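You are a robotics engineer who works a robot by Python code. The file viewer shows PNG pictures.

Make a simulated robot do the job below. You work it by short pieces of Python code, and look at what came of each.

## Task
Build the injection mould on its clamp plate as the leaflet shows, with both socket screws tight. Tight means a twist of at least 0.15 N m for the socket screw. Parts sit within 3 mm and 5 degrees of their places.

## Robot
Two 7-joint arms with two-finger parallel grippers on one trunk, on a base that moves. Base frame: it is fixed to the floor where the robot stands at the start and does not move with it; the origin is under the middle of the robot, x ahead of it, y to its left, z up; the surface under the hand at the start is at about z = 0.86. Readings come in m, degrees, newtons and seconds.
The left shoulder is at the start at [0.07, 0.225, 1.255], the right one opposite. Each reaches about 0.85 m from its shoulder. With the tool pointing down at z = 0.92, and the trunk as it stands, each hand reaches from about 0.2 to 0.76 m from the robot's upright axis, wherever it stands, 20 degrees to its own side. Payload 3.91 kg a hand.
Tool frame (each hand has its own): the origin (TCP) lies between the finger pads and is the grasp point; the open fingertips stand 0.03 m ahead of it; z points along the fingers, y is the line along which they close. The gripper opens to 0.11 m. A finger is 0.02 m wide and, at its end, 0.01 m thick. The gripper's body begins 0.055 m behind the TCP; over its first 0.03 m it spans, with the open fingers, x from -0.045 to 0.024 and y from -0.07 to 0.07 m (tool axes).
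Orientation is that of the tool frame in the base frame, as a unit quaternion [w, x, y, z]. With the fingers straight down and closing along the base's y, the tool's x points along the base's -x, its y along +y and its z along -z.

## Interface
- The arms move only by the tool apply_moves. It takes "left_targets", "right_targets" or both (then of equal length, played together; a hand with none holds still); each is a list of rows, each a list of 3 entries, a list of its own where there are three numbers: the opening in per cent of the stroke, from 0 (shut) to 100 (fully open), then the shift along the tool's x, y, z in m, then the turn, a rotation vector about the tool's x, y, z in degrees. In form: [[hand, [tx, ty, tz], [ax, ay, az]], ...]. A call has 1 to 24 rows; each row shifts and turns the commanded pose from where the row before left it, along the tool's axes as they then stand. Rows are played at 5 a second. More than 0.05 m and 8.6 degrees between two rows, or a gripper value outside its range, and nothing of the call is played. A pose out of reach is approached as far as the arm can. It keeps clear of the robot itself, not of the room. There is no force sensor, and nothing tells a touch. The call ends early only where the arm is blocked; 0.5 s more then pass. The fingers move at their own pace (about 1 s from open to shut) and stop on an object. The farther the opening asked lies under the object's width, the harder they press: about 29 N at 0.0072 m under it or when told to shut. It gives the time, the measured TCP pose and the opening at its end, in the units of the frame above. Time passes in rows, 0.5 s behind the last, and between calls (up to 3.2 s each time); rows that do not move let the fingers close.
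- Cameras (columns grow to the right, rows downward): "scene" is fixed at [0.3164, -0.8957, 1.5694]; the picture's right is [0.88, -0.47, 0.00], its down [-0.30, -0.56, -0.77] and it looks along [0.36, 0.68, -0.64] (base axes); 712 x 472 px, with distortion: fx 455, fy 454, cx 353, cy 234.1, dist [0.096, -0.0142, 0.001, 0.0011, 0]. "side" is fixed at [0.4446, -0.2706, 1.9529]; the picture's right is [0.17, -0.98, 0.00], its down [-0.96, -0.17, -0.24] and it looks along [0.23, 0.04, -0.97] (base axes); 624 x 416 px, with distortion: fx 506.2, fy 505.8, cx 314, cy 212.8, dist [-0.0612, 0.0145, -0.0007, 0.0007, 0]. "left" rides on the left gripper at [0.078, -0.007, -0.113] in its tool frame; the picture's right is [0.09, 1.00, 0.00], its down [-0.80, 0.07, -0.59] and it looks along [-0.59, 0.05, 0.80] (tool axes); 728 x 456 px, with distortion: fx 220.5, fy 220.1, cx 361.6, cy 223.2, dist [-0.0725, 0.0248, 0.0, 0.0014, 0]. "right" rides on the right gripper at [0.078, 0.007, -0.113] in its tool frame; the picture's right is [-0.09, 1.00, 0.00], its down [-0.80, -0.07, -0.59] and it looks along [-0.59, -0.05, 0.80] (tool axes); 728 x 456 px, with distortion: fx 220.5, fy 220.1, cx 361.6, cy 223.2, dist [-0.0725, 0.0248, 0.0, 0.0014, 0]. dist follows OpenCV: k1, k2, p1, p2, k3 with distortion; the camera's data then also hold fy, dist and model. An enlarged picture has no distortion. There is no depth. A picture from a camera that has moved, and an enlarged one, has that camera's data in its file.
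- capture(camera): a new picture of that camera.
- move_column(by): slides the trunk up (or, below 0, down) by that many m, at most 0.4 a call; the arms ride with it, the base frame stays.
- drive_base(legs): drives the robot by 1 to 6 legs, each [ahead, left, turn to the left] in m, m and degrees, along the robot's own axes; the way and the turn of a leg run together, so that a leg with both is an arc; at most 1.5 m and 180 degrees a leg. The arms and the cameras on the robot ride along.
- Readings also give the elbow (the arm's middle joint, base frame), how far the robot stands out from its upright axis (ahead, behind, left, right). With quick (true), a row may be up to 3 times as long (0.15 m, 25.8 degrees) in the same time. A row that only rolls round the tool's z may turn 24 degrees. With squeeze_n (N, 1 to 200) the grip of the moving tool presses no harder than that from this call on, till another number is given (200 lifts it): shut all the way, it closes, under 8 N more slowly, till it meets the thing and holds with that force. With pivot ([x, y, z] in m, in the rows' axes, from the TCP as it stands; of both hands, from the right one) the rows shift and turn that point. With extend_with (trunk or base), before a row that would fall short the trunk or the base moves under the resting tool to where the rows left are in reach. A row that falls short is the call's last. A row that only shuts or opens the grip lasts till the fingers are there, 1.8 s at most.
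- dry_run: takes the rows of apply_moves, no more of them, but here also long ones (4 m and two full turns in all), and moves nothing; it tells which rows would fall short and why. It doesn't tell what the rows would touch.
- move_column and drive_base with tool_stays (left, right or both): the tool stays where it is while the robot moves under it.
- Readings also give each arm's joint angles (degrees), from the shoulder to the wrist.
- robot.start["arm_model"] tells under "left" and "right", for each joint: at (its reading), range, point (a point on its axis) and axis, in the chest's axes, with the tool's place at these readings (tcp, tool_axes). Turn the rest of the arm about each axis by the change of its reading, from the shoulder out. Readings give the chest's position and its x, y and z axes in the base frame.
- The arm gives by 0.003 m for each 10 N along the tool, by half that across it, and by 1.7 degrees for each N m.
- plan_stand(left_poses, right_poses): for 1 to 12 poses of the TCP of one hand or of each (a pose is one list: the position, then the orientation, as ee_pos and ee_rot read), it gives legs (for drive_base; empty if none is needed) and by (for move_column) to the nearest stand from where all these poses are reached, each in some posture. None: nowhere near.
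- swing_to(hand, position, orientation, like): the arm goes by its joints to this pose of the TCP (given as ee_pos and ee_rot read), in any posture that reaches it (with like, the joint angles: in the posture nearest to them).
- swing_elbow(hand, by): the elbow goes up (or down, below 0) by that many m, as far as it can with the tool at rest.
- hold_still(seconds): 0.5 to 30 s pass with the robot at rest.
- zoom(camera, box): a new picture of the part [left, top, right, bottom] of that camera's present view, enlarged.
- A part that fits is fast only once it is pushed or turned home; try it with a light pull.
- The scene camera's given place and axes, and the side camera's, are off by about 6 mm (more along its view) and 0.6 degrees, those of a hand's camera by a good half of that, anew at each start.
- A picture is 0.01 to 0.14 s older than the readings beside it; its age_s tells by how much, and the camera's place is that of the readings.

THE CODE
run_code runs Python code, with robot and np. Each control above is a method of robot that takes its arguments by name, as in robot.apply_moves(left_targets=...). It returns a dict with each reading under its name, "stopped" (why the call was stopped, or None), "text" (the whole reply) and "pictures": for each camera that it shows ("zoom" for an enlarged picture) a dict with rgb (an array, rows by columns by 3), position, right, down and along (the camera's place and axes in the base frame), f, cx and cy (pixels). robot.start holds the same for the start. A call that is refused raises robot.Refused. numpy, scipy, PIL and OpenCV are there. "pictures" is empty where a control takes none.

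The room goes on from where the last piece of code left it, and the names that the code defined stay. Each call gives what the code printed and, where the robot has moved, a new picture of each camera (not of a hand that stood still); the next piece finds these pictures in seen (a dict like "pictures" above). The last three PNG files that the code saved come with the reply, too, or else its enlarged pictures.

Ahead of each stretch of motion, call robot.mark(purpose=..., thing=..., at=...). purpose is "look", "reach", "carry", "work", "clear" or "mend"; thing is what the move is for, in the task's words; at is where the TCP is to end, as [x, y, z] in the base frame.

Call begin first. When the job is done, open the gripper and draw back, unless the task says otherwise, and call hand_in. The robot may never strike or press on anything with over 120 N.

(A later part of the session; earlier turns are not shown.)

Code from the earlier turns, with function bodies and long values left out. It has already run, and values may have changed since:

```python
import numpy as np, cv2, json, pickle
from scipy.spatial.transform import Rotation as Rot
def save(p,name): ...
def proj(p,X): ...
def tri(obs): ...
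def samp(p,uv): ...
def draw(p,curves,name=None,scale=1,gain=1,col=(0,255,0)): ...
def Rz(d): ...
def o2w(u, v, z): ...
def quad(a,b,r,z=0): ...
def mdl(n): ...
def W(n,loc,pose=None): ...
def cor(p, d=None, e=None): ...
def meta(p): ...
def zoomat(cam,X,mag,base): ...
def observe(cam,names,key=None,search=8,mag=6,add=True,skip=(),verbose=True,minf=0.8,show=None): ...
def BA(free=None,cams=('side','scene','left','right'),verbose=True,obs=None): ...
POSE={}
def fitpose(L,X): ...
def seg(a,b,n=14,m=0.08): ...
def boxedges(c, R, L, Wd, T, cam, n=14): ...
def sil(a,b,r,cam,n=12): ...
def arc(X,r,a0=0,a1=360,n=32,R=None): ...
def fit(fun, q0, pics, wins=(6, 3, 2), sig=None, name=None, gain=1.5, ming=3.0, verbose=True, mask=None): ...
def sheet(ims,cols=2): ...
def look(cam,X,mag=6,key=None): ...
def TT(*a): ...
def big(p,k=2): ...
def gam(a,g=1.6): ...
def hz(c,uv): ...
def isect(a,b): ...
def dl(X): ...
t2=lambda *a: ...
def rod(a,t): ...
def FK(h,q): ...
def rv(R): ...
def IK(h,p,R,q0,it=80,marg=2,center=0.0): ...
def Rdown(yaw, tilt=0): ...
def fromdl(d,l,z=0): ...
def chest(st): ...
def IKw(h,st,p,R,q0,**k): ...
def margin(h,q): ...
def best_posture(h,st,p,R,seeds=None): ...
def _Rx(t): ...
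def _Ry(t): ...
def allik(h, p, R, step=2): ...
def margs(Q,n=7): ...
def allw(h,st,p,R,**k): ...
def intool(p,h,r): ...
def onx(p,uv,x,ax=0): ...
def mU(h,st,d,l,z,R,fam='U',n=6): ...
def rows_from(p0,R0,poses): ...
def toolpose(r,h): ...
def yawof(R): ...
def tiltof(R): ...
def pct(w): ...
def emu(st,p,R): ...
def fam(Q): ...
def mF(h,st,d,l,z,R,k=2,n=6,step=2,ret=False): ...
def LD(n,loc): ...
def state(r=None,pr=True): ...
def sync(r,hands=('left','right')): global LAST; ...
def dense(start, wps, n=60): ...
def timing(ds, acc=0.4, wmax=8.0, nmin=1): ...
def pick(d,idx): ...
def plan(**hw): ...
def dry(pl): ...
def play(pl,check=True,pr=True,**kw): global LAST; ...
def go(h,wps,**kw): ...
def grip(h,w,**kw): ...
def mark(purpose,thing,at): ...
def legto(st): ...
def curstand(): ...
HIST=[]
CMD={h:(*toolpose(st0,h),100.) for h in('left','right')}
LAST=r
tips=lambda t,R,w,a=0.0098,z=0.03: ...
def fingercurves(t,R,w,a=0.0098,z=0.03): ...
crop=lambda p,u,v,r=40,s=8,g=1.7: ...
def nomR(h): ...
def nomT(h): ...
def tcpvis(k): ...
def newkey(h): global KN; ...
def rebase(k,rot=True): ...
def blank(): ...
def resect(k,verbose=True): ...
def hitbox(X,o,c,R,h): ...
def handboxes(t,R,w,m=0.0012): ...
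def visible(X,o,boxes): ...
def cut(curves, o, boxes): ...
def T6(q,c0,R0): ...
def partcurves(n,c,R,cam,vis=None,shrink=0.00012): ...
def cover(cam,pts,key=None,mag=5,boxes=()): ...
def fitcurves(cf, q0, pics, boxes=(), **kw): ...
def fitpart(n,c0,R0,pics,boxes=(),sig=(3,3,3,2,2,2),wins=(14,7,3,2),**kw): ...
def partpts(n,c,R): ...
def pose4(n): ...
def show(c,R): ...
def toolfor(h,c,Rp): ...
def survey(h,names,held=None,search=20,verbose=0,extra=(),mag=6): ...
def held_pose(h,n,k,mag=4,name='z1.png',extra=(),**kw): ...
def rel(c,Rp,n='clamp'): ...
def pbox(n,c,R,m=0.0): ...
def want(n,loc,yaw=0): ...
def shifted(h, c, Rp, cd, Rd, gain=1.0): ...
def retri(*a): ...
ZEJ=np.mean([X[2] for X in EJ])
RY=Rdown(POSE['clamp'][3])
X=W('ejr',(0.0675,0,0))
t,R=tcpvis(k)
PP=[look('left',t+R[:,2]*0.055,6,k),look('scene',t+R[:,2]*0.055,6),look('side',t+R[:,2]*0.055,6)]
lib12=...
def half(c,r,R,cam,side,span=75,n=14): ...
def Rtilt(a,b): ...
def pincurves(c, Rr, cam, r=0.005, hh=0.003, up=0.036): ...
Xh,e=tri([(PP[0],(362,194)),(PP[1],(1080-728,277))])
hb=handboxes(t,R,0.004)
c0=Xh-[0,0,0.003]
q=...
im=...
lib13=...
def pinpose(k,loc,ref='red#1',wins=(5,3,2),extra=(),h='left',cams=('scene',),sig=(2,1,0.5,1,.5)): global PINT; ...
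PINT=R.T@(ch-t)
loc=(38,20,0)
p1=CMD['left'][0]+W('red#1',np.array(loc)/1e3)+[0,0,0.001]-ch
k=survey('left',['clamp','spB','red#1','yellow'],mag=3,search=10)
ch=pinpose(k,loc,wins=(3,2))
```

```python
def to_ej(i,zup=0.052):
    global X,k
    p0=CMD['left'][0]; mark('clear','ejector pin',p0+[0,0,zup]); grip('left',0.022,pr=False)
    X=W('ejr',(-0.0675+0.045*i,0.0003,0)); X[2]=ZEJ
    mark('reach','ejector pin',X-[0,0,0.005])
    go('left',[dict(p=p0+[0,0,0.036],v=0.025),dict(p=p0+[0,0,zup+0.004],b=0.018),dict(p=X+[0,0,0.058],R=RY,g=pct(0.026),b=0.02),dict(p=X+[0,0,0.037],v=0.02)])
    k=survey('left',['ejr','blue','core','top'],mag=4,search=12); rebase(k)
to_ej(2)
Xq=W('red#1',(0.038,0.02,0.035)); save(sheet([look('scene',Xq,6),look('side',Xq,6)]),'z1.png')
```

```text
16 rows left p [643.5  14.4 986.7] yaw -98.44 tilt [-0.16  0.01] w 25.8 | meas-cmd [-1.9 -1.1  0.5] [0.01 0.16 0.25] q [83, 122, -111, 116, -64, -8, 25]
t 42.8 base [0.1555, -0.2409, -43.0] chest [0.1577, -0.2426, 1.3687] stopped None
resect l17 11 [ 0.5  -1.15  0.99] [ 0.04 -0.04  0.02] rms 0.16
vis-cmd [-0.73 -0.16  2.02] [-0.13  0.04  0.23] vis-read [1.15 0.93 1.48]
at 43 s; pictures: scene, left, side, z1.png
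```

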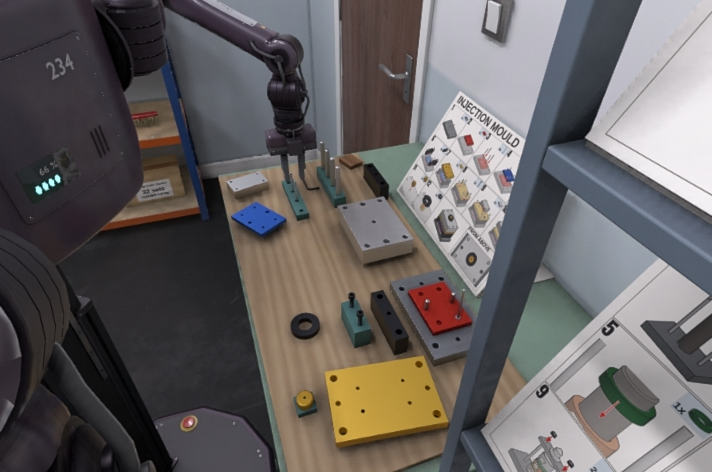

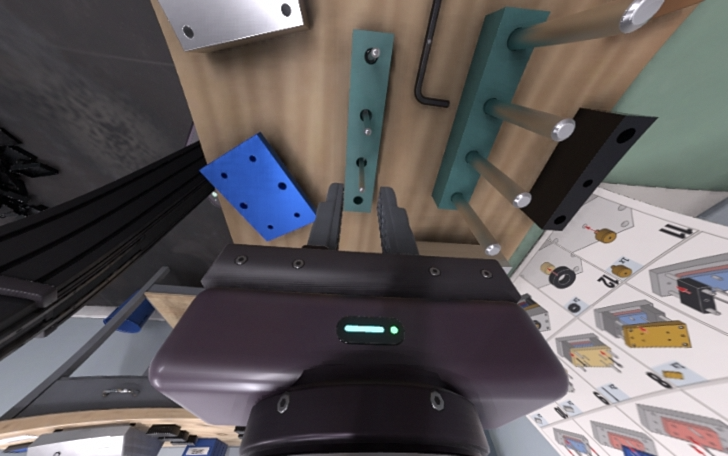

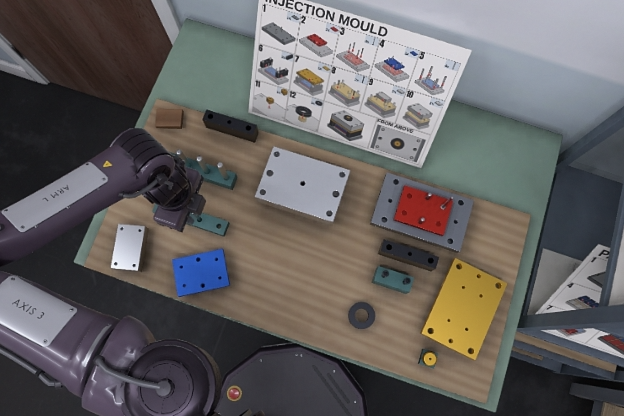

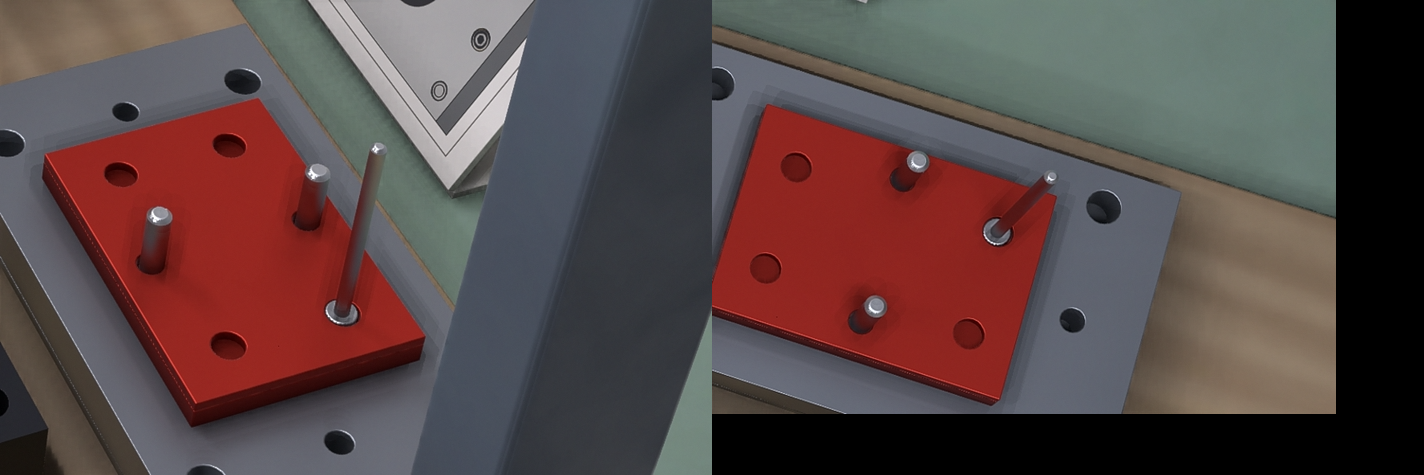

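```python
def rodtop(loc,r,length=0.05,ref='clamp',cams=('side','scene'),name=None,boxes=(),wins=(6,3,2),key=None,ch=0.0012):
    # a standing rod whose top is near loc (mm, in the frame of ref): gives its top and lean
    c0=W(ref,np.array(loc)/1e3); Rr=pose4(ref)[1]; P=[look(cm,c0-[0,0,length/2],6,key if cm in('left','right') else None) for cm in cams]
    def f(q,cam):
        c=c0+Rr@q[:3]/1e3; Ra=Rr@Rtilt(q[3],q[4]); z=Ra[:,2]
        return sil(c-z*0.004,c-z*length,r,cam,16)+[half(c-z*ch*1.6,r,Ra,cam,'far',70,12)]
    q=fitcurves(f,np.zeros(5),P,boxes,wins=wins,sig=(2,2,2,2,2),name=name,verbose=False); print('rod',loc,'top off',np.round(q[:3],2),'lean',np.round(q[3:],2)); return q
rodtop((37.6,19.5,86),0.0025,0.06)
def pick_ej(loc):
    global k,ch,PINT
    go('left',[dict(p=X+[0,0,0.01],R=RY,v=0.02,g=pct(0.02)),dict(p=X-[0,0,0.005],v=0.012,g=pct(0.018))],pr=False)
    grip('left',0.0)
    assert 0.003<LAST['left_grip_width']<0.0055
    k=survey('left',['ejr','blue','core'],mag=4,search=12); t,R=tcpvis(k); PINT=R.T@(X-[0,0,0.078]-t); PINT[1]=-0.0002; print('expected in tool',PINT*1e3)
    rebase(k,rot=False)
    p0=CMD['left'][0]; Xp=W('red#1',np.array(loc)/1e3)-RY@np.r_[PINT[:2],0]; L=PINT[2]
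    mark('carry','ejector pin',Xp+[0,0,L-0.004])
    go('left',[dict(p=p0+[0,0,0.024],v=0.015),dict(p=p0+[0,0,0.075],b=0.045),dict(p=Xp+[0,0,0.112],R=RY,b=0.02),dict(p=Xp+[0,0,L+0.009],v=0.02)])
    k=survey('left',['clamp','spB','red#1','yellow'],mag=3,search=10); ch=pinpose(k,loc,wins=(8,4,2))
loc=(38,-20,0); pick_ej(loc)
```

```text
rod (37.6, 19.5, 86) top off [-0.38  0.05 -1.06] lean [ 0.02 -0.07]
1 rows left p [644.1  16.6 943.1] yaw -98.51 tilt [0.17 0.15] w 4.4 | meas-cmd [-1.3  1.1 -1.1] [ 0.15 -0.17  0.17] q [84, 118, -121, 111, -55, -10, 24]
t 44.7 base [0.1555, -0.2409, -43.0] chest [0.1586, -0.2431, 1.3705] stopped None
resect l18 8 [ 1.25 -0.72  0.76] [ 0.08 -0.03  0.04] rms 0.23
expected in tool [-0.9791 -0.2    73.0715]
vis-cmd [-0.17  0.69  0.07] [ 0.23 -0.18  0.07] vis-read [ 1.12 -0.42  1.13]
17 rows left p [ 719.3 -493.1  984.5] yaw -98.60 tilt [-0.16  0.01] w 4.4 | meas-cmd [-1.8 -1.8 -2.6] [0.01 0.16 0.09] q [87, 26, -111, 64, -68, 8, 74]
t 48.6 base [0.1555, -0.2409, -43.0] chest [0.1594, -0.2454, 1.3721] stopped None
resect l19 15 [-0.59 -0.52  0.4 ] [ 0.01 -0.05  0.05] rms 0.27
fit [ 0.05 -0.04  0.32 -0.44  0.04] sd [0.02 0.02 0.04 0.21 0.14] inl [(40, 45), (56, 58)]
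pin in tool [-1.03 -0.24 72.75] lean [0.16 0.52] off pocket [ 1.63 -1.71  6.83]
at 49 s; pictures: scene, left, side, z1.png
```

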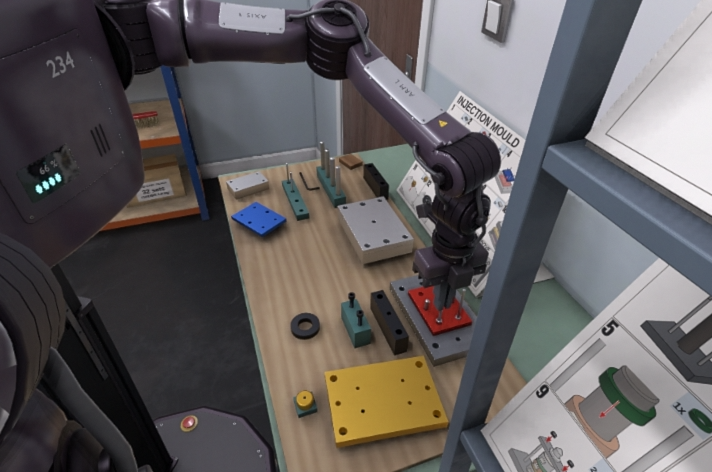

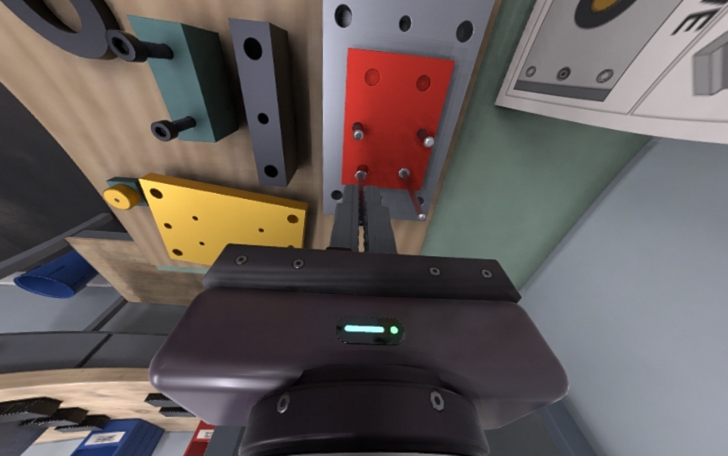

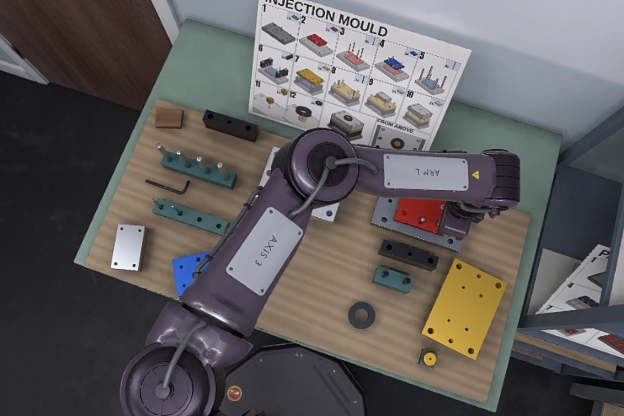

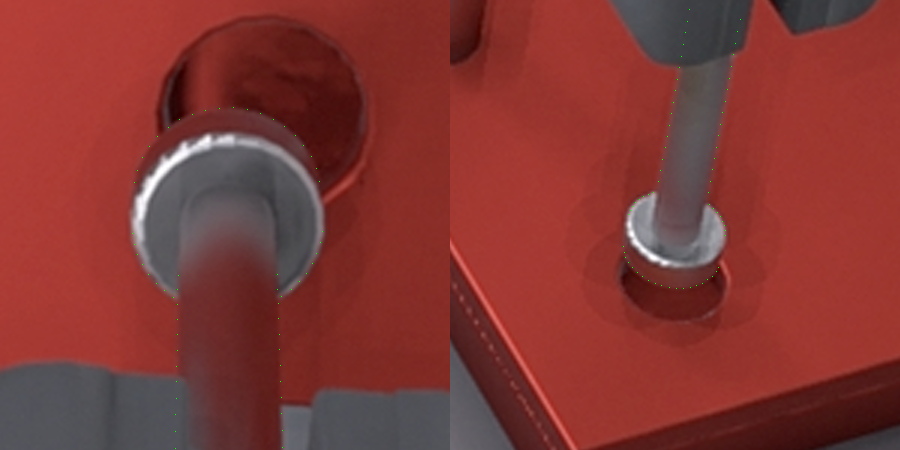

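```python
def seat_ej(loc):
    global k,ch
    rebase(k,rot=False); Xp=W('red#1',np.array(loc)/1e3)
    go('left',[dict(p=CMD['left'][0]+Xp+pose4('clamp')[1]@[0,-0.0003,0.0018]-ch,v=0.003)],pr=False)
    k=survey('left',['clamp','spB','red#1','yellow'],mag=3,search=10); ch=pinpose(k,loc)
    assert np.linalg.norm((ch-Xp)[:2])<0.0015
    rebase(k,rot=False); p1=CMD['left'][0]+Xp+[0,0,0.001]-ch
    go('left',[dict(p=p1,v=0.001),dict(p=p1-[0,0,0.0053],v=0.002)],pr=False)
    k=survey('left',['clamp','spB','red#1','yellow'],mag=3,search=10); ch=pinpose(k,loc,wins=(3,2)); print((tcpvis(k)[0]-CMD['left'][0])*1e3)
seat_ej(loc)
```

```text
vis-cmd [-1.84 -1.19 -2.49] [-0.09  0.05  0.09] vis-read [-0.04  0.65  0.13]
resect l20 16 [-0.1  -0.2   0.06] [-0.04 -0.12  0.02] rms 0.75
fit [ 0.   -0.01  0.02 -0.66  0.1 ] sd [0.02 0.02 0.04 0.24 0.16] inl [(40, 44), (54, 58)]
pin in tool [-1.03 -0.24 72.73] lean [0.25 0.71] off pocket [-1.67  0.8   2.19]
Traceback (most recent call last):
  File "code49", line 11, in <module>
    seat_ej(loc)
    ~~~~~~~^^^^^
  File "code49", line 7, in seat_ej
    assert np.linalg.norm((ch-Xp)[:2])<0.0015
           ^^^^^^^^^^^^^^^^^^^^^^^^^^^^^^^^^^
AssertionError
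at 50 s; pictures: scene, left, side, z1.png
```

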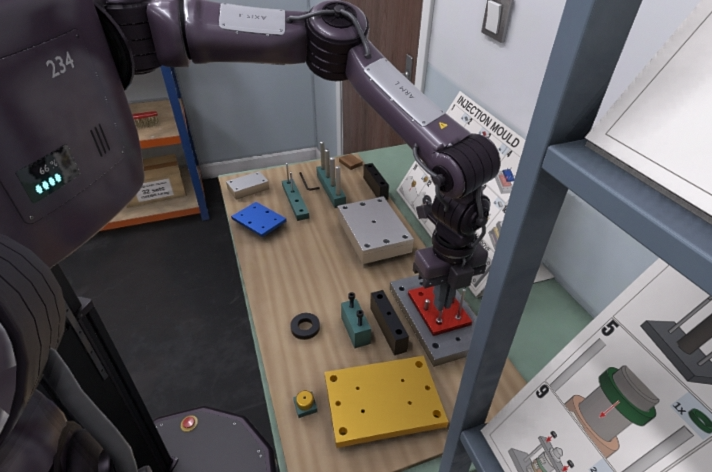

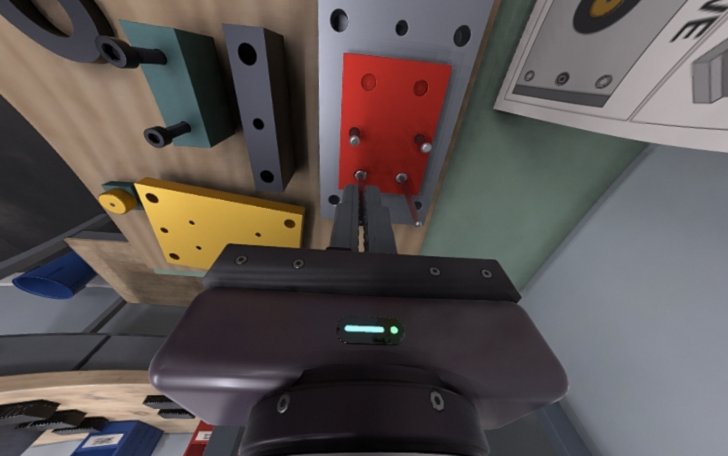

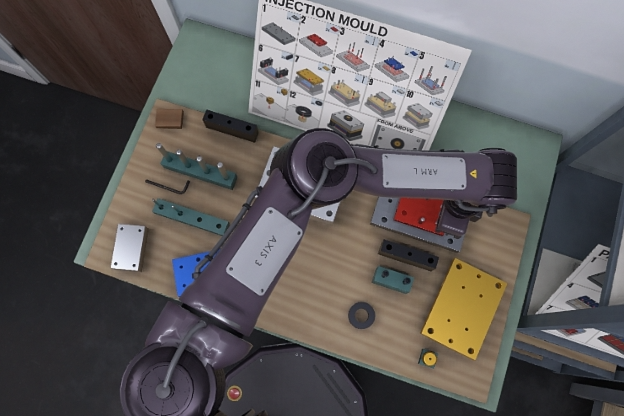

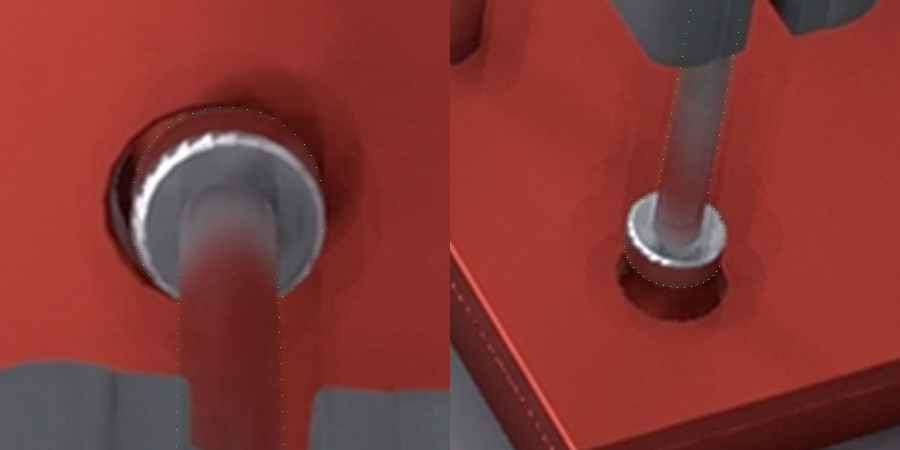

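```python
LAST=robot.hold_still(seconds=0.5); state(pr='left')
k=survey('left',['clamp','spB','red#1','yellow'],mag=3,search=10); ch=pinpose(k,loc)
for r in HIST[-9:]: print(r['time'],r['left_ee_pos'],r['chest position'],r['left_joint angles'],r['chest axes'][2])
print(LAST['chest position'],LAST['left_joint angles'])
```

```text
left p [ 723.2 -489.6  980.5] yaw -98.60 tilt [-0.16  0.01] w 4.4 | meas-cmd [2.3 1.5 0.9] [0.01 0.16 0.09] q [87, 26, -112, 64, -68, 8, 74]
t 50.6 base [0.1555, -0.2409, -43.0] chest [0.1593, -0.2455, 1.3721] stopped None
resect l21 17 [-0.07 -0.2   0.16] [-0.04 -0.12  0.03] rms 0.79
fit [-0.03  0.    0.09 -0.52  0.13] sd [0.02 0.02 0.04 0.23 0.15] inl [(42, 45), (56, 58)]
pin in tool [-1.   -0.24 72.64] lean [0.28 0.56] off pocket [-1.62  0.8   2.47]
35.0 [0.759, -0.4972, 0.9873] [0.1593, -0.2462, 1.3714] [86.2, 21.9, -111.2, 50.5, -70.0, 11.4, 65.7] [0.0029, -0.0036, 1.0]
35.9 [0.7606, -0.4975, 0.9795] [0.1593, -0.2463, 1.3714] [85.4, 21.3, -111.5, 48.8, -69.3, 11.7, 64.9] [0.0029, -0.0037, 1.0]
37.2 [0.7616, -0.4968, 0.9745] [0.1591, -0.2466, 1.3714] [84.8, 21.5, -111.4, 48.9, -68.7, 11.4, 64.9] [0.0028, -0.0039, 1.0]
38.2 [0.7617, -0.4948, 0.9759] [0.1592, -0.2462, 1.3714] [84.8, 21.6, -111.5, 48.9, -68.8, 11.4, 64.8] [0.0029, -0.0036, 1.0]
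42.8 [0.6435, 0.0144, 0.9867] [0.1577, -0.2426, 1.3687] [83.2, 122.3, -111.2, 115.7, -63.9, -7.9, 25.4] [0.002, -0.001, 1.0]
44.0 [0.6441, 0.0164, 0.9428] [0.1587, -0.2431, 1.3705] [84.5, 117.3, -121.0, 110.8, -55.5, -9.8, 24.3] [0.0021, -0.001, 1.0]
44.7 [0.6441, 0.0166, 0.9431] [0.1586, -0.2431, 1.3705] [84.5, 117.7, -121.0, 111.0, -55.1, -9.9, 24.0] [0.0021, -0.001, 1.0]
48.6 [0.7193, -0.4931, 0.9845] [0.1594, -0.2454, 1.3721] [87.3, 26.1, -111.4, 64.0, -68.3, 7.5, 74.4] [0.0029, -0.0035, 1.0]
50.1 [0.7232, -0.4895, 0.9804] [0.1594, -0.2454, 1.3721] [86.8, 26.3, -111.6, 63.6, -67.8, 7.4, 73.8] [0.0028, -0.0035, 1.0]
[0.1593, -0.2455, 1.3721] [86.8, 26.3, -111.6, 63.5, -67.8, 7.5, 73.8]
at 51 s; pictures: scene, side, z1.png
```

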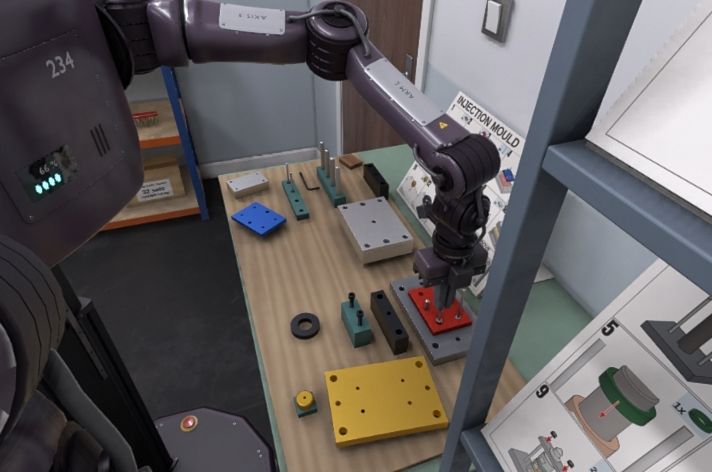

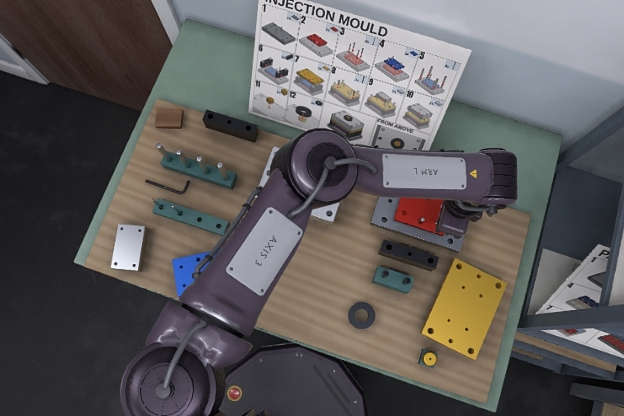

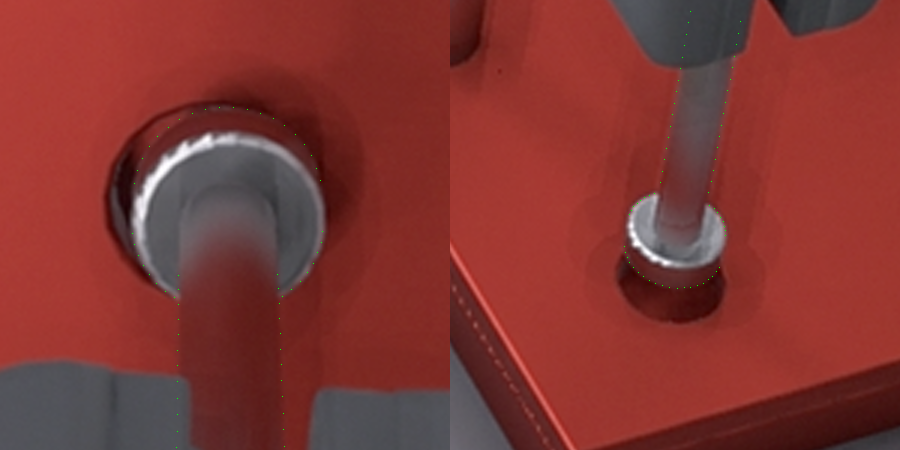

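```python
def settle(s=0.5):
    global LAST
    LAST=robot.hold_still(seconds=s)
rebase(k,rot=False); Xp=W('red#1',np.array(loc)/1e3); p1=CMD['left'][0]+Xp+[0,0,0.0012]-ch
go('left',[dict(p=p1,v=0.001),dict(p=p1-[0,0,0.0055],v=0.0018)],pr=False)
k=survey('left',['clamp','spB','red#1','yellow'],mag=3,search=10); ch=pinpose(k,loc,wins=(3,2)); print((tcpvis(k)[0]-CMD['left'][0])*1e3)
```

```text
vis-cmd [1.36 1.37 0.56] [-0.07  0.07  0.11] vis-read [-0.94 -0.08 -0.35]
resect l22 15 [-0.61 -0.36  0.84] [-0.   -0.05  0.01] rms 0.29
fit [ 0.04  0.01 -0.12 -0.85  0.21] sd [0.03 0.02 0.06 0.24 0.15] inl [(29, 44), (38, 57)]
pin in tool [-1.04 -0.23 72.77] lean [0.4  0.87] off pocket [-0.16 -0.25 -3.68]
[-0.237   0.2254  0.7453]
at 52 s; pictures: scene, left, side, z1.png
```

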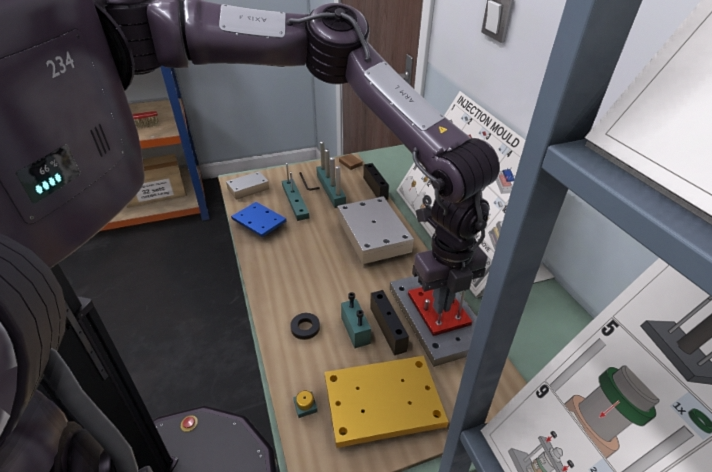

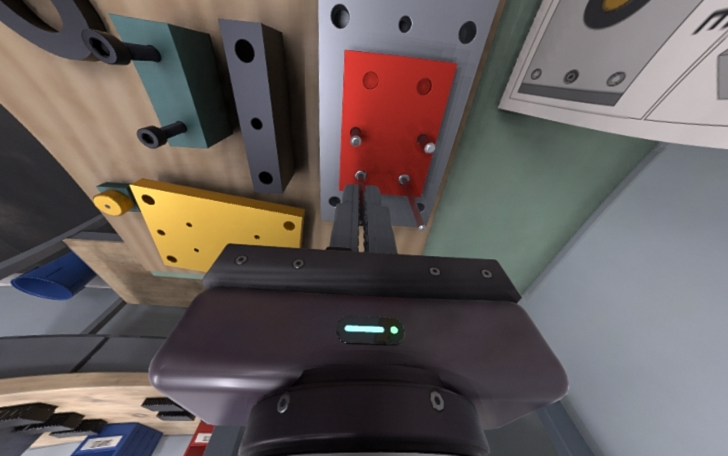

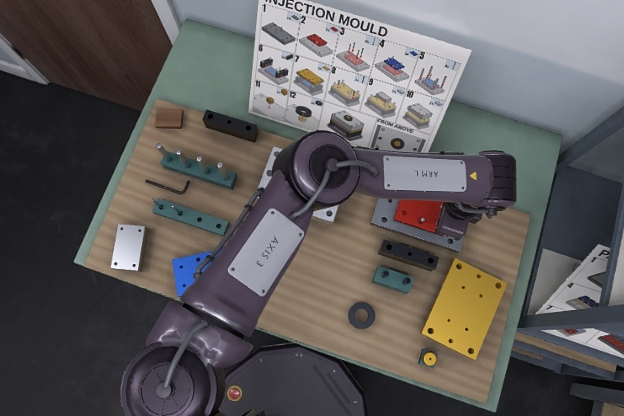

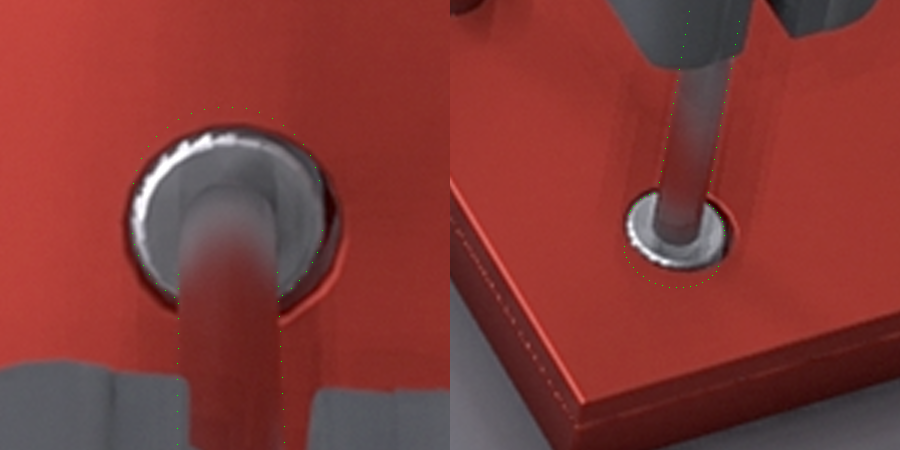

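```python
def to_ej(i,zup=0.052):
    global X,k
    p0=CMD['left'][0]; mark('clear','ejector pin',p0+[0,0,zup]); grip('left',0.022,pr=False)
    X=W('ejr',(-0.0675+0.045*i,0.0003,0)); X[2]=ZEJ
    mark('reach','ejector pin',X-[0,0,0.005])
    go('left',[dict(p=p0+[0,0,0.036],v=0.025),dict(p=p0+[0,0,zup+0.004],b=0.018),dict(p=X+[0,0,0.058],R=RY,g=pct(0.026),b=0.02),dict(p=X+[0,0,0.034],v=0.01)],pr=False)
    k=survey('left',['ejr','blue','core','top'],mag=4,search=12); rebase(k)
def pick_ej(loc):
    global k,ch,PINT
    go('left',[dict(p=X+[0,0,0.01],R=RY,v=0.02,g=pct(0.02)),dict(p=X-[0,0,0.005],v=0.012,g=pct(0.018))],pr=False)
    grip('left',0.0)
    assert 0.003<LAST['left_grip_width']<0.0055
    k=survey('left',['ejr','blue','core'],mag=4,search=12); t,R=tcpvis(k); PINT=R.T@(X-[0,0,0.0777]-t); PINT[1]=-0.0002; print('expected in tool',PINT*1e3)
    rebase(k,rot=False)
    p0=CMD['left'][0]; Xp=W('red#1',np.array(loc)/1e3)-RY@np.r_[PINT[:2],0]; L=PINT[2]
    mark('carry','ejector pin',Xp+[0,0,L-0.004])
    go('left',[dict(p=p0+[0,0,0.024],v=0.015),dict(p=p0+[0,0,0.075],b=0.045),dict(p=Xp+[0,0,0.108],R=RY,b=0.02),dict(p=Xp+[0,0,L+0.0065],v=0.01)])
    settle()
    k=survey('left',['clamp','spB','red#1','yellow'],mag=3,search=10); ch=pinpose(k,loc,wins=(8,4,2))
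to_ej(1); loc=(-38,20,0); pick_ej(loc)
```

```text
resect l23 13 [ 0.59 -0.66  1.44] [-0.   -0.06  0.07] rms 0.13
vis-cmd [ 1.45 -0.05  2.17] [-0.06  0.1   0.13] vis-read [ 0.68  0.16 -0.17]
1 rows left p [651.8  60.4 941.8] yaw -99.08 tilt [0.01 0.16] w 4.1 | meas-cmd [-0.1  0.4 -2.4] [ 0.16 -0.01 -0.4 ] q [86, 122, -121, 106, -56, -7, 16]
t 59.5 base [0.1555, -0.2409, -43.0] chest [0.1569, -0.2438, 1.367] stopped None
resect l24 6 [ 0.72 -0.75  2.4 ] [ 0.05 -0.04  0.07] rms 0.19
expected in tool [-0.3601 -0.2    71.6863]
vis-cmd [ 0.3   0.08 -1.01] [ 0.18 -0.05 -0.28] vis-read [ 0.44 -0.31  1.35]
18 rows left p [ 768.2 -422.9  981. ] yaw -99.08 tilt [0.01 0.16] w 4.1 | meas-cmd [-3.8 -0.1 -2.2] [ 0.16 -0.01 -0.4 ] q [86, 37, -109, 67, -69, 6, 65]
t 64.1 base [0.1555, -0.2409, -43.0] chest [0.16, -0.2468, 1.3713] stopped None
resect l25 10 [-0.99 -0.32 -0.58] [ 0.05 -0.09 -0.01] rms 3.22
fit [ 0.15  0.01  0.01 -0.34 -0.06] sd [0.03 0.02 0.05 0.24 0.14] inl [(43, 45), (56, 58)]
pin in tool [-0.51 -0.19 71.67] lean [-0.07  0.22] off pocket [ 0.44 -2.94  5.12]
at 65 s; pictures: scene, left, side, z1.png
```

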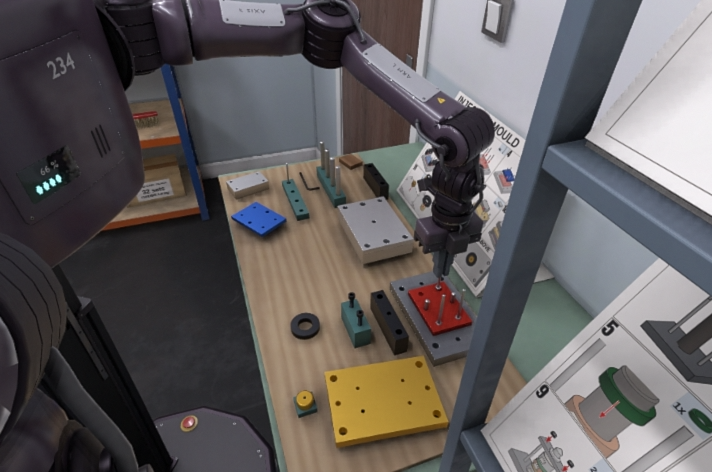

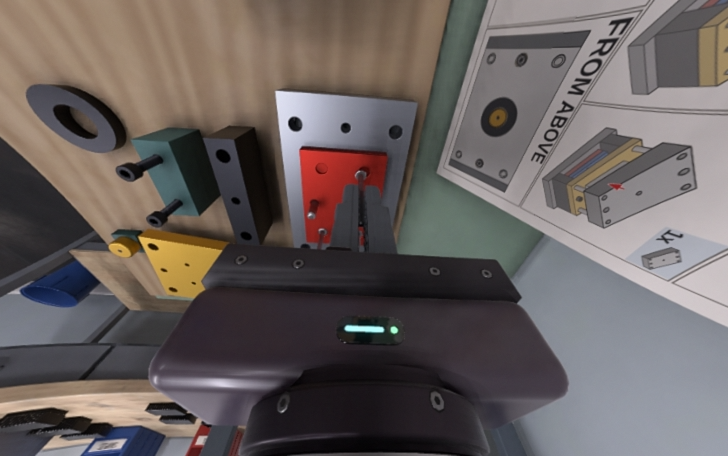

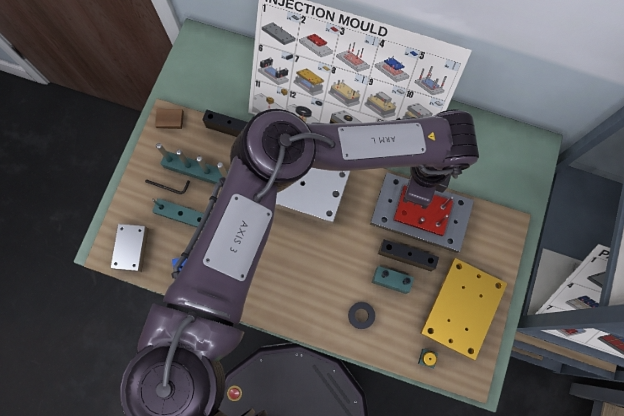

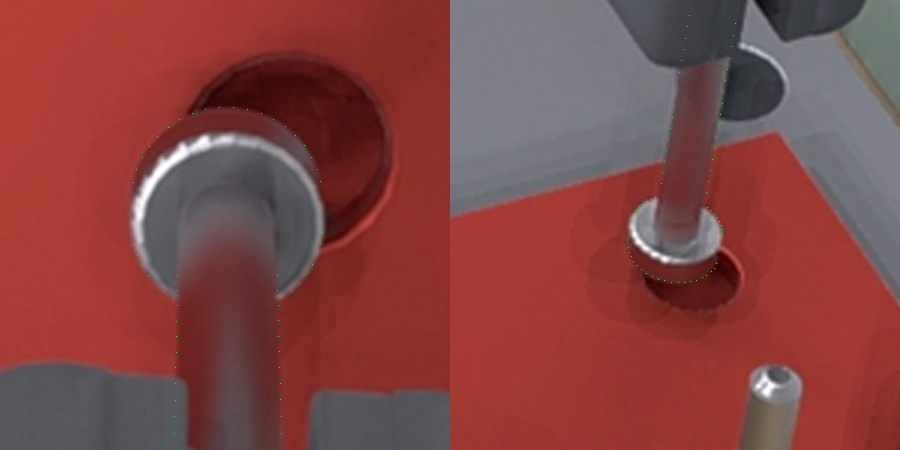

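```python
def seat_ej(loc):
    global k,ch
    rebase(k,rot=False); Xp=W('red#1',np.array(loc)/1e3)
    go('left',[dict(p=CMD['left'][0]+Xp+[0,0,0.002]-ch,v=0.002)],pr=False)
    k=survey('left',['clamp','spB','yellow'],mag=3,search=10); ch=pinpose(k,loc)
    assert np.linalg.norm((ch-Xp)[:2])<0.002
    rebase(k,rot=False); p1=CMD['left'][0]+Xp+[0,0,0.0012]-ch
    go('left',[dict(p=p1,v=0.001),dict(p=p1-[0,0,0.0055],v=0.0018)],pr=False)
    k=survey('left',['clamp','spB','yellow'],mag=3,search=10); ch=pinpose(k,loc,wins=(3,2)); print((tcpvis(k)[0]-CMD['left'][0])*1e3)
seat_ej(loc)
```

```text
vis-cmd [-3.04 -0.   -1.39] [ 0.13 -0.06 -0.33] vis-read [0.48 0.31 0.65]
resect l26 7 [1.94 0.08 0.21] [-0.03 -0.19  0.09] rms 0.19
fit [ 0.05 -0.02 -0.15 -0.03  0.19] sd [0.03 0.02 0.04 0.25 0.15] inl [(40, 44), (52, 58)]
pin in tool [-0.56 -0.21 71.82] lean [ 0.07 -0.01] off pocket [-0.06 -0.12  1.72]
vis-cmd [-0.16  0.27 -0.14] [ 0.01 -0.13 -0.3 ] vis-read [ 0.19 -0.32  0.49]
resect l27 6 [ 0.12 -0.78  0.95] [-0.15 -0.06  0.09] rms 0.19
fit [ 0.08 -0.16  0.28 -0.73  0.62] sd [0.03 0.02 0.06 0.25 0.14] inl [(35, 44), (39, 58)]
pin in tool [-0.64 -0.36 71.54] lean [0.64 0.68] off pocket [ 0.55  0.5  -3.49]
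[ 0.6403 -0.4883  0.534 ]
at 67 s; pictures: scene, left, side, z1.png
```

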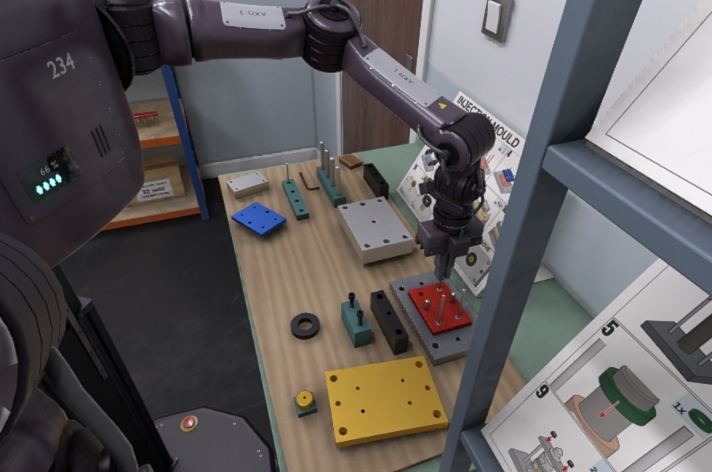

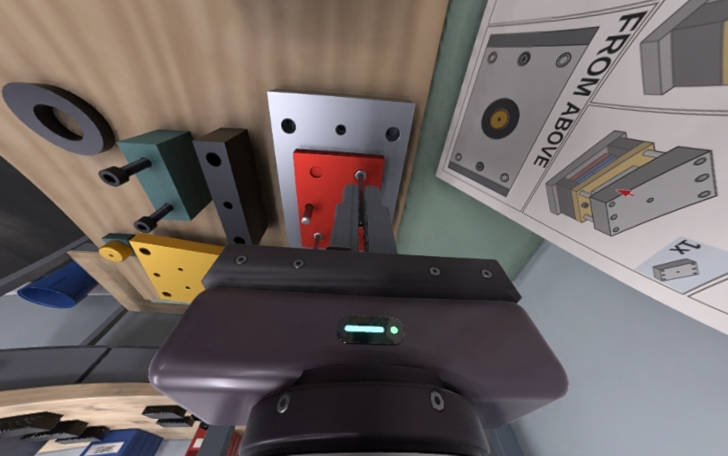

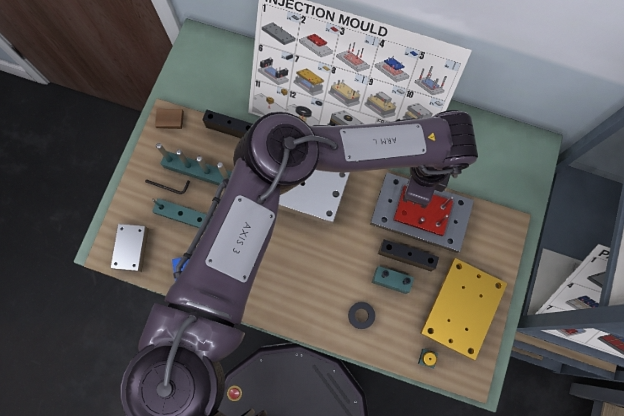

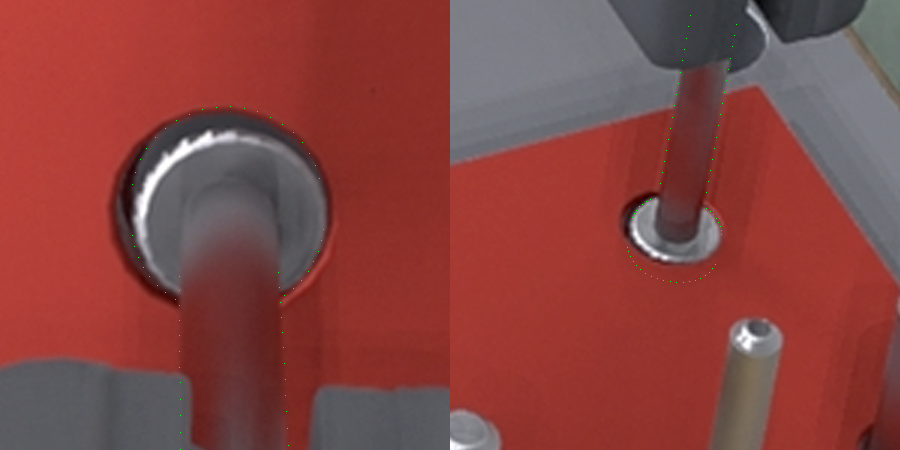

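```python
to_ej(0)
for lc in [(37.6,19.5,85),(37.6,-20.5,85),(-38.4,19.5,85)]: rodtop(lc,0.0025,0.06)
loc=(-38,-20,0); pick_ej(loc)
```

```text
resect l28 8 [ 0.7  -0.33  0.55] [ 0.03 -0.06  0.03] rms 0.14
vis-cmd [ 2.08 -0.6   1.92] [ 0.2  -0.06 -0.04] vis-read [1.17 0.13 0.77]
rod (37.6, 19.5, 85) top off [-0.38 -0.01  0.51] lean [-0.04 -0.07]
rod (37.6, -20.5, 85) top off [-0.14 -0.18  2.77] lean [0.06 0.07]
rod (-38.4, 19.5, 85) top off [ 0.08  0.23 -1.4 ] lean [-0.07 -0.38]
1 rows left p [657.9 104.2 943.6] yaw -98.76 tilt [-0.07  0.09] w 3.9 | meas-cmd [-0.6 -0.3 -0.6] [ 0.09  0.07 -0.07] q [84, 123, -119, 100, -56, -2, 9]
t 74.5 base [0.1555, -0.2409, -43.0] chest [0.158, -0.2432, 1.3629] stopped None
resect l29 3 [1.24 0.33 0.57] [ 0.09 -0.08 -0.02] rms 0.15
expected in tool [-0.4977 -0.2    72.3305]
vis-cmd [ 0.49  0.46 -0.37] [-0.01  0.11 -0.12] vis-read [1.07 0.79 0.19]
19 rows left p [ 729.9 -418.2  983.3] yaw -98.76 tilt [-0.07  0.09] w 3.9 | meas-cmd [-2.6 -1.6 -0.6] [ 0.09  0.07 -0.07] q [89, 41, -111, 79, -69, 3, 73]
t 79.4 base [0.1555, -0.2409, -43.0] chest [0.1588, -0.2449, 1.3621] stopped None
resect l30 8 [ 0.05 -0.7   0.18] [-0.08  0.09  0.08] rms 3.47
fit [ 0.13 -0.   -0.08 -0.33 -0.1 ] sd [0.03 0.02 0.04 0.25 0.13] inl [(42, 45), (55, 58)]
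pin in tool [-0.63 -0.2  72.41] lean [0.05 0.37] off pocket [ 0.66 -1.99  5.48]
at 80 s; pictures: scene, left, side, z1.png
```

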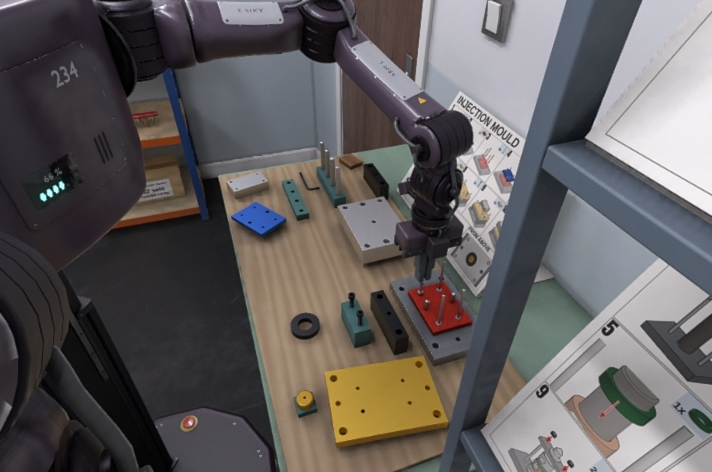

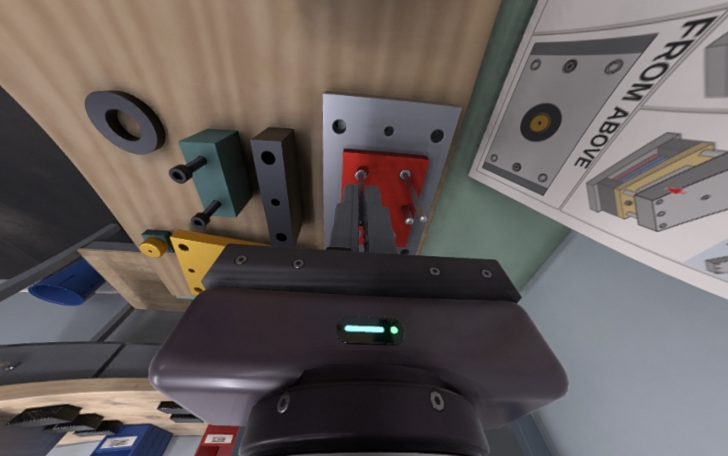

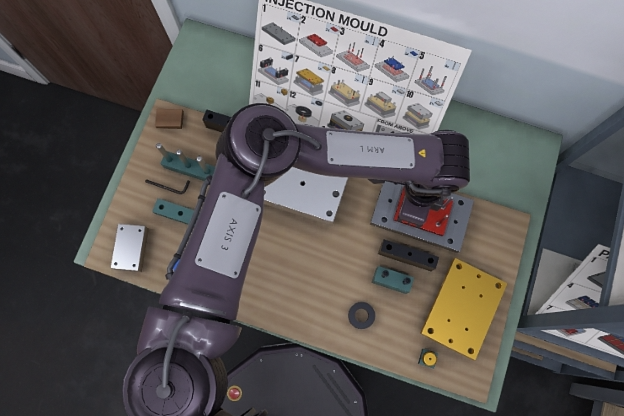

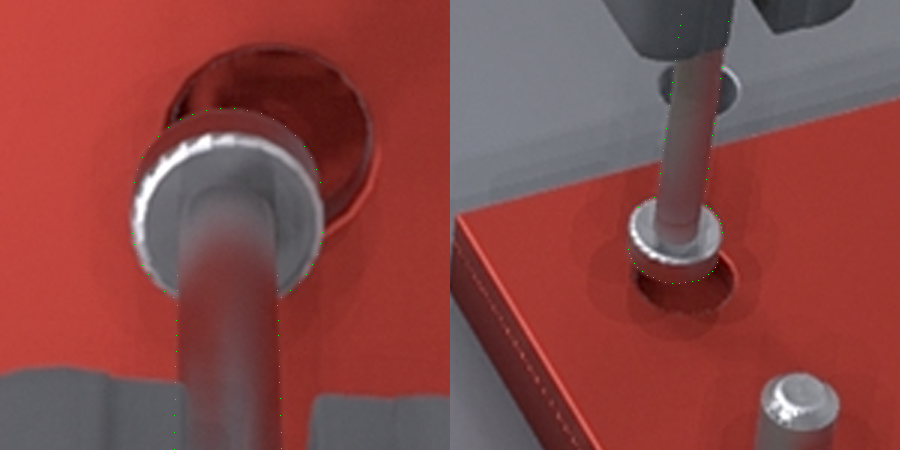

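```python
seat_ej(loc)
```

```text
vis-cmd [-1.91 -0.19 -0.95] [-0.03  0.1  -0.13] vis-read [ 0.69  1.5  -0.47]
resect l31 6 [ 0.5 -0.5  0.5] [-0.1  -0.07  0.11] rms 0.14
fit [ 0.05  0.01 -0.07 -0.43  0.08] sd [0.03 0.02 0.05 0.26 0.14] inl [(40, 45), (45, 59)]
pin in tool [-0.67 -0.19 72.47] lean [0.11 0.57] off pocket [-0.08 -0.13  2.79]
vis-cmd [-0.29  0.3   0.86] [-0.15 -0.03 -0.08] vis-read [ 0.66  0.16 -0.39]
resect l32 5 [ 0.11 -0.9   0.14] [-0.17 -0.01 -0.02] rms 0.15
fit [-0.33 -0.    0.54  0.75 -0.1 ] sd [0.04 0.02 0.05 0.27 0.14] inl [(28, 45), (45, 59)]
pin in tool [-0.34 -0.2  71.94] lean [-0.12 -0.5 ] off pocket [-0.73  0.71 -2.93]
[0.9144 0.3664 0.8341]
at 82 s; pictures: scene, left, side, z1.png
```

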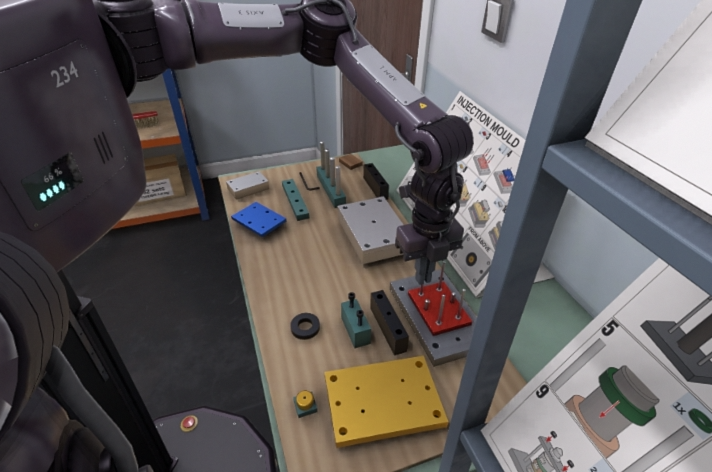

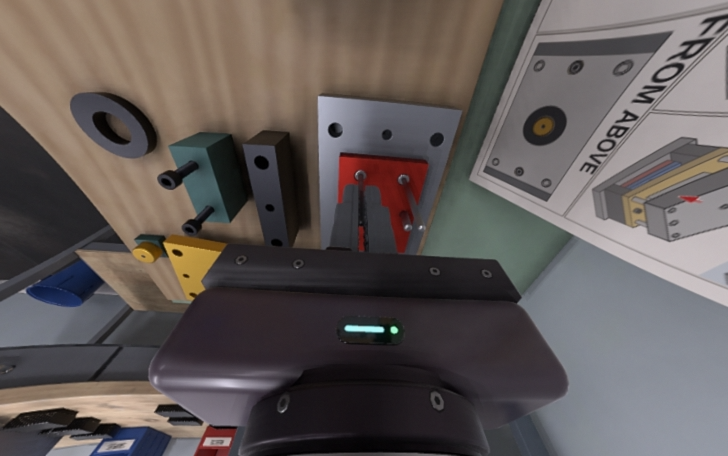

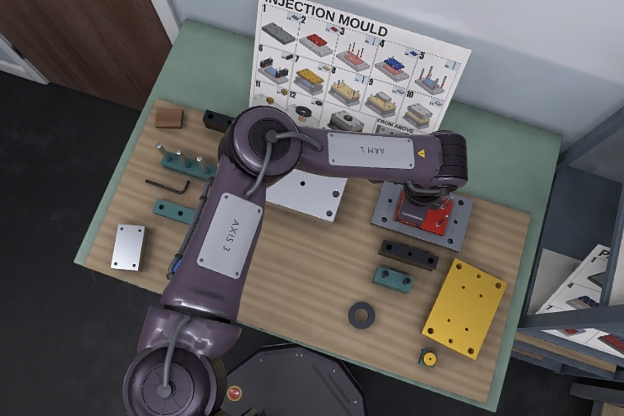

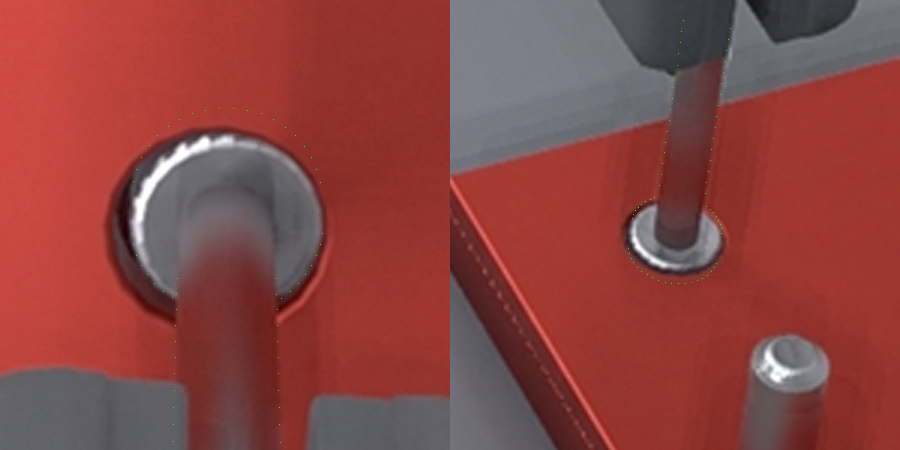

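```python
p0=CMD['left'][0]; mark('clear','ejector pin',p0+[0,0,0.052]); grip('left',0.022,pr=False)
q=POSE['blue']; zg=q[2]-0.010+0.0013+0.03; X=np.r_[q[:2],zg]
mark('reach','blue ejector plate',X)
pl=plan(left=[dict(p=p0+[0,0,0.036],v=0.025),dict(p=p0+[0,0,0.056],b=0.018),dict(p=X+[0.02,-0.04,0.06],R=Rdown(q[3]),g=pct(0.104),b=0.04),dict(p=X+[0,0,0.028],v=0.015)])
print([np.round(np.r_[dl(p),p[2]],3).tolist() for p,R,g in pl['left']])
play(pl)
k=survey('left',['ejr','blue','core','top'],mag=3,search=12); rebase(k)
for lc in [(37.6,19.5,85.5),(37.6,-20.5,85.5),(-38.4,19.5,85.5),(-38.4,-20.5,85.5)]: rodtop(lc,0.0025,0.06)
Xq=W('clamp',(0,0,0.045)); save(sheet([look('scene',Xq,6),look('side',Xq,6)]),'z1.png')
```

```text
[[0.786, -0.304, 0.988], [0.786, -0.304, 1.013], [0.77, -0.281, 1.026], [0.744, -0.243, 1.02], [0.718, -0.206, 1.014], [0.692, -0.169, 1.008], [0.666, -0.132, 1.002], [0.64, -0.094, 0.996], [0.614, -0.057, 0.99], [0.588, -0.02, 0.984], [0.568, 0.01, 0.978], [0.557, 0.025, 0.973], [0.549, 0.037, 0.967], [0.542, 0.047, 0.959], [0.535, 0.057, 0.951], [0.529, 0.065, 0.944]]
16 rows left p [535.7 -12.  943.6] yaw -67.82 tilt [-0.03 -0.25] w 103.8 | meas-cmd [ 2.5  1.4 -0.9] [-0.25  0.03 -0.37] q [78, 128, -127, 130, -48, -21, 56]
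t 86.5 base [0.1555, -0.2409, -43.0] chest [0.1575, -0.244, 1.3679] stopped None
resect l33 10 [0.06 0.24 0.5 ] [ 0.   -0.07  0.07] rms 0.19
vis-cmd [2.61 2.02 0.25] [-0.32 -0.03 -0.35] vis-read [0.15 0.6  1.12]
rod (37.6, 19.5, 85.5) top off [-0.3  -0.08 -0.13] lean [-0.02 -0.07]
rod (37.6, -20.5, 85.5) top off [-0.17 -0.16  2.24] lean [0.05 0.05]
rod (-38.4, 19.5, 85.5) top off [ 0.11  0.46 -1.86] lean [ 0.03 -0.17]
rod (-38.4, -20.5, 85.5) top off [-0.4   0.71 -1.54] lean [-0.07  0.25]
at 86 s; pictures: scene, left, side, z1.png
```

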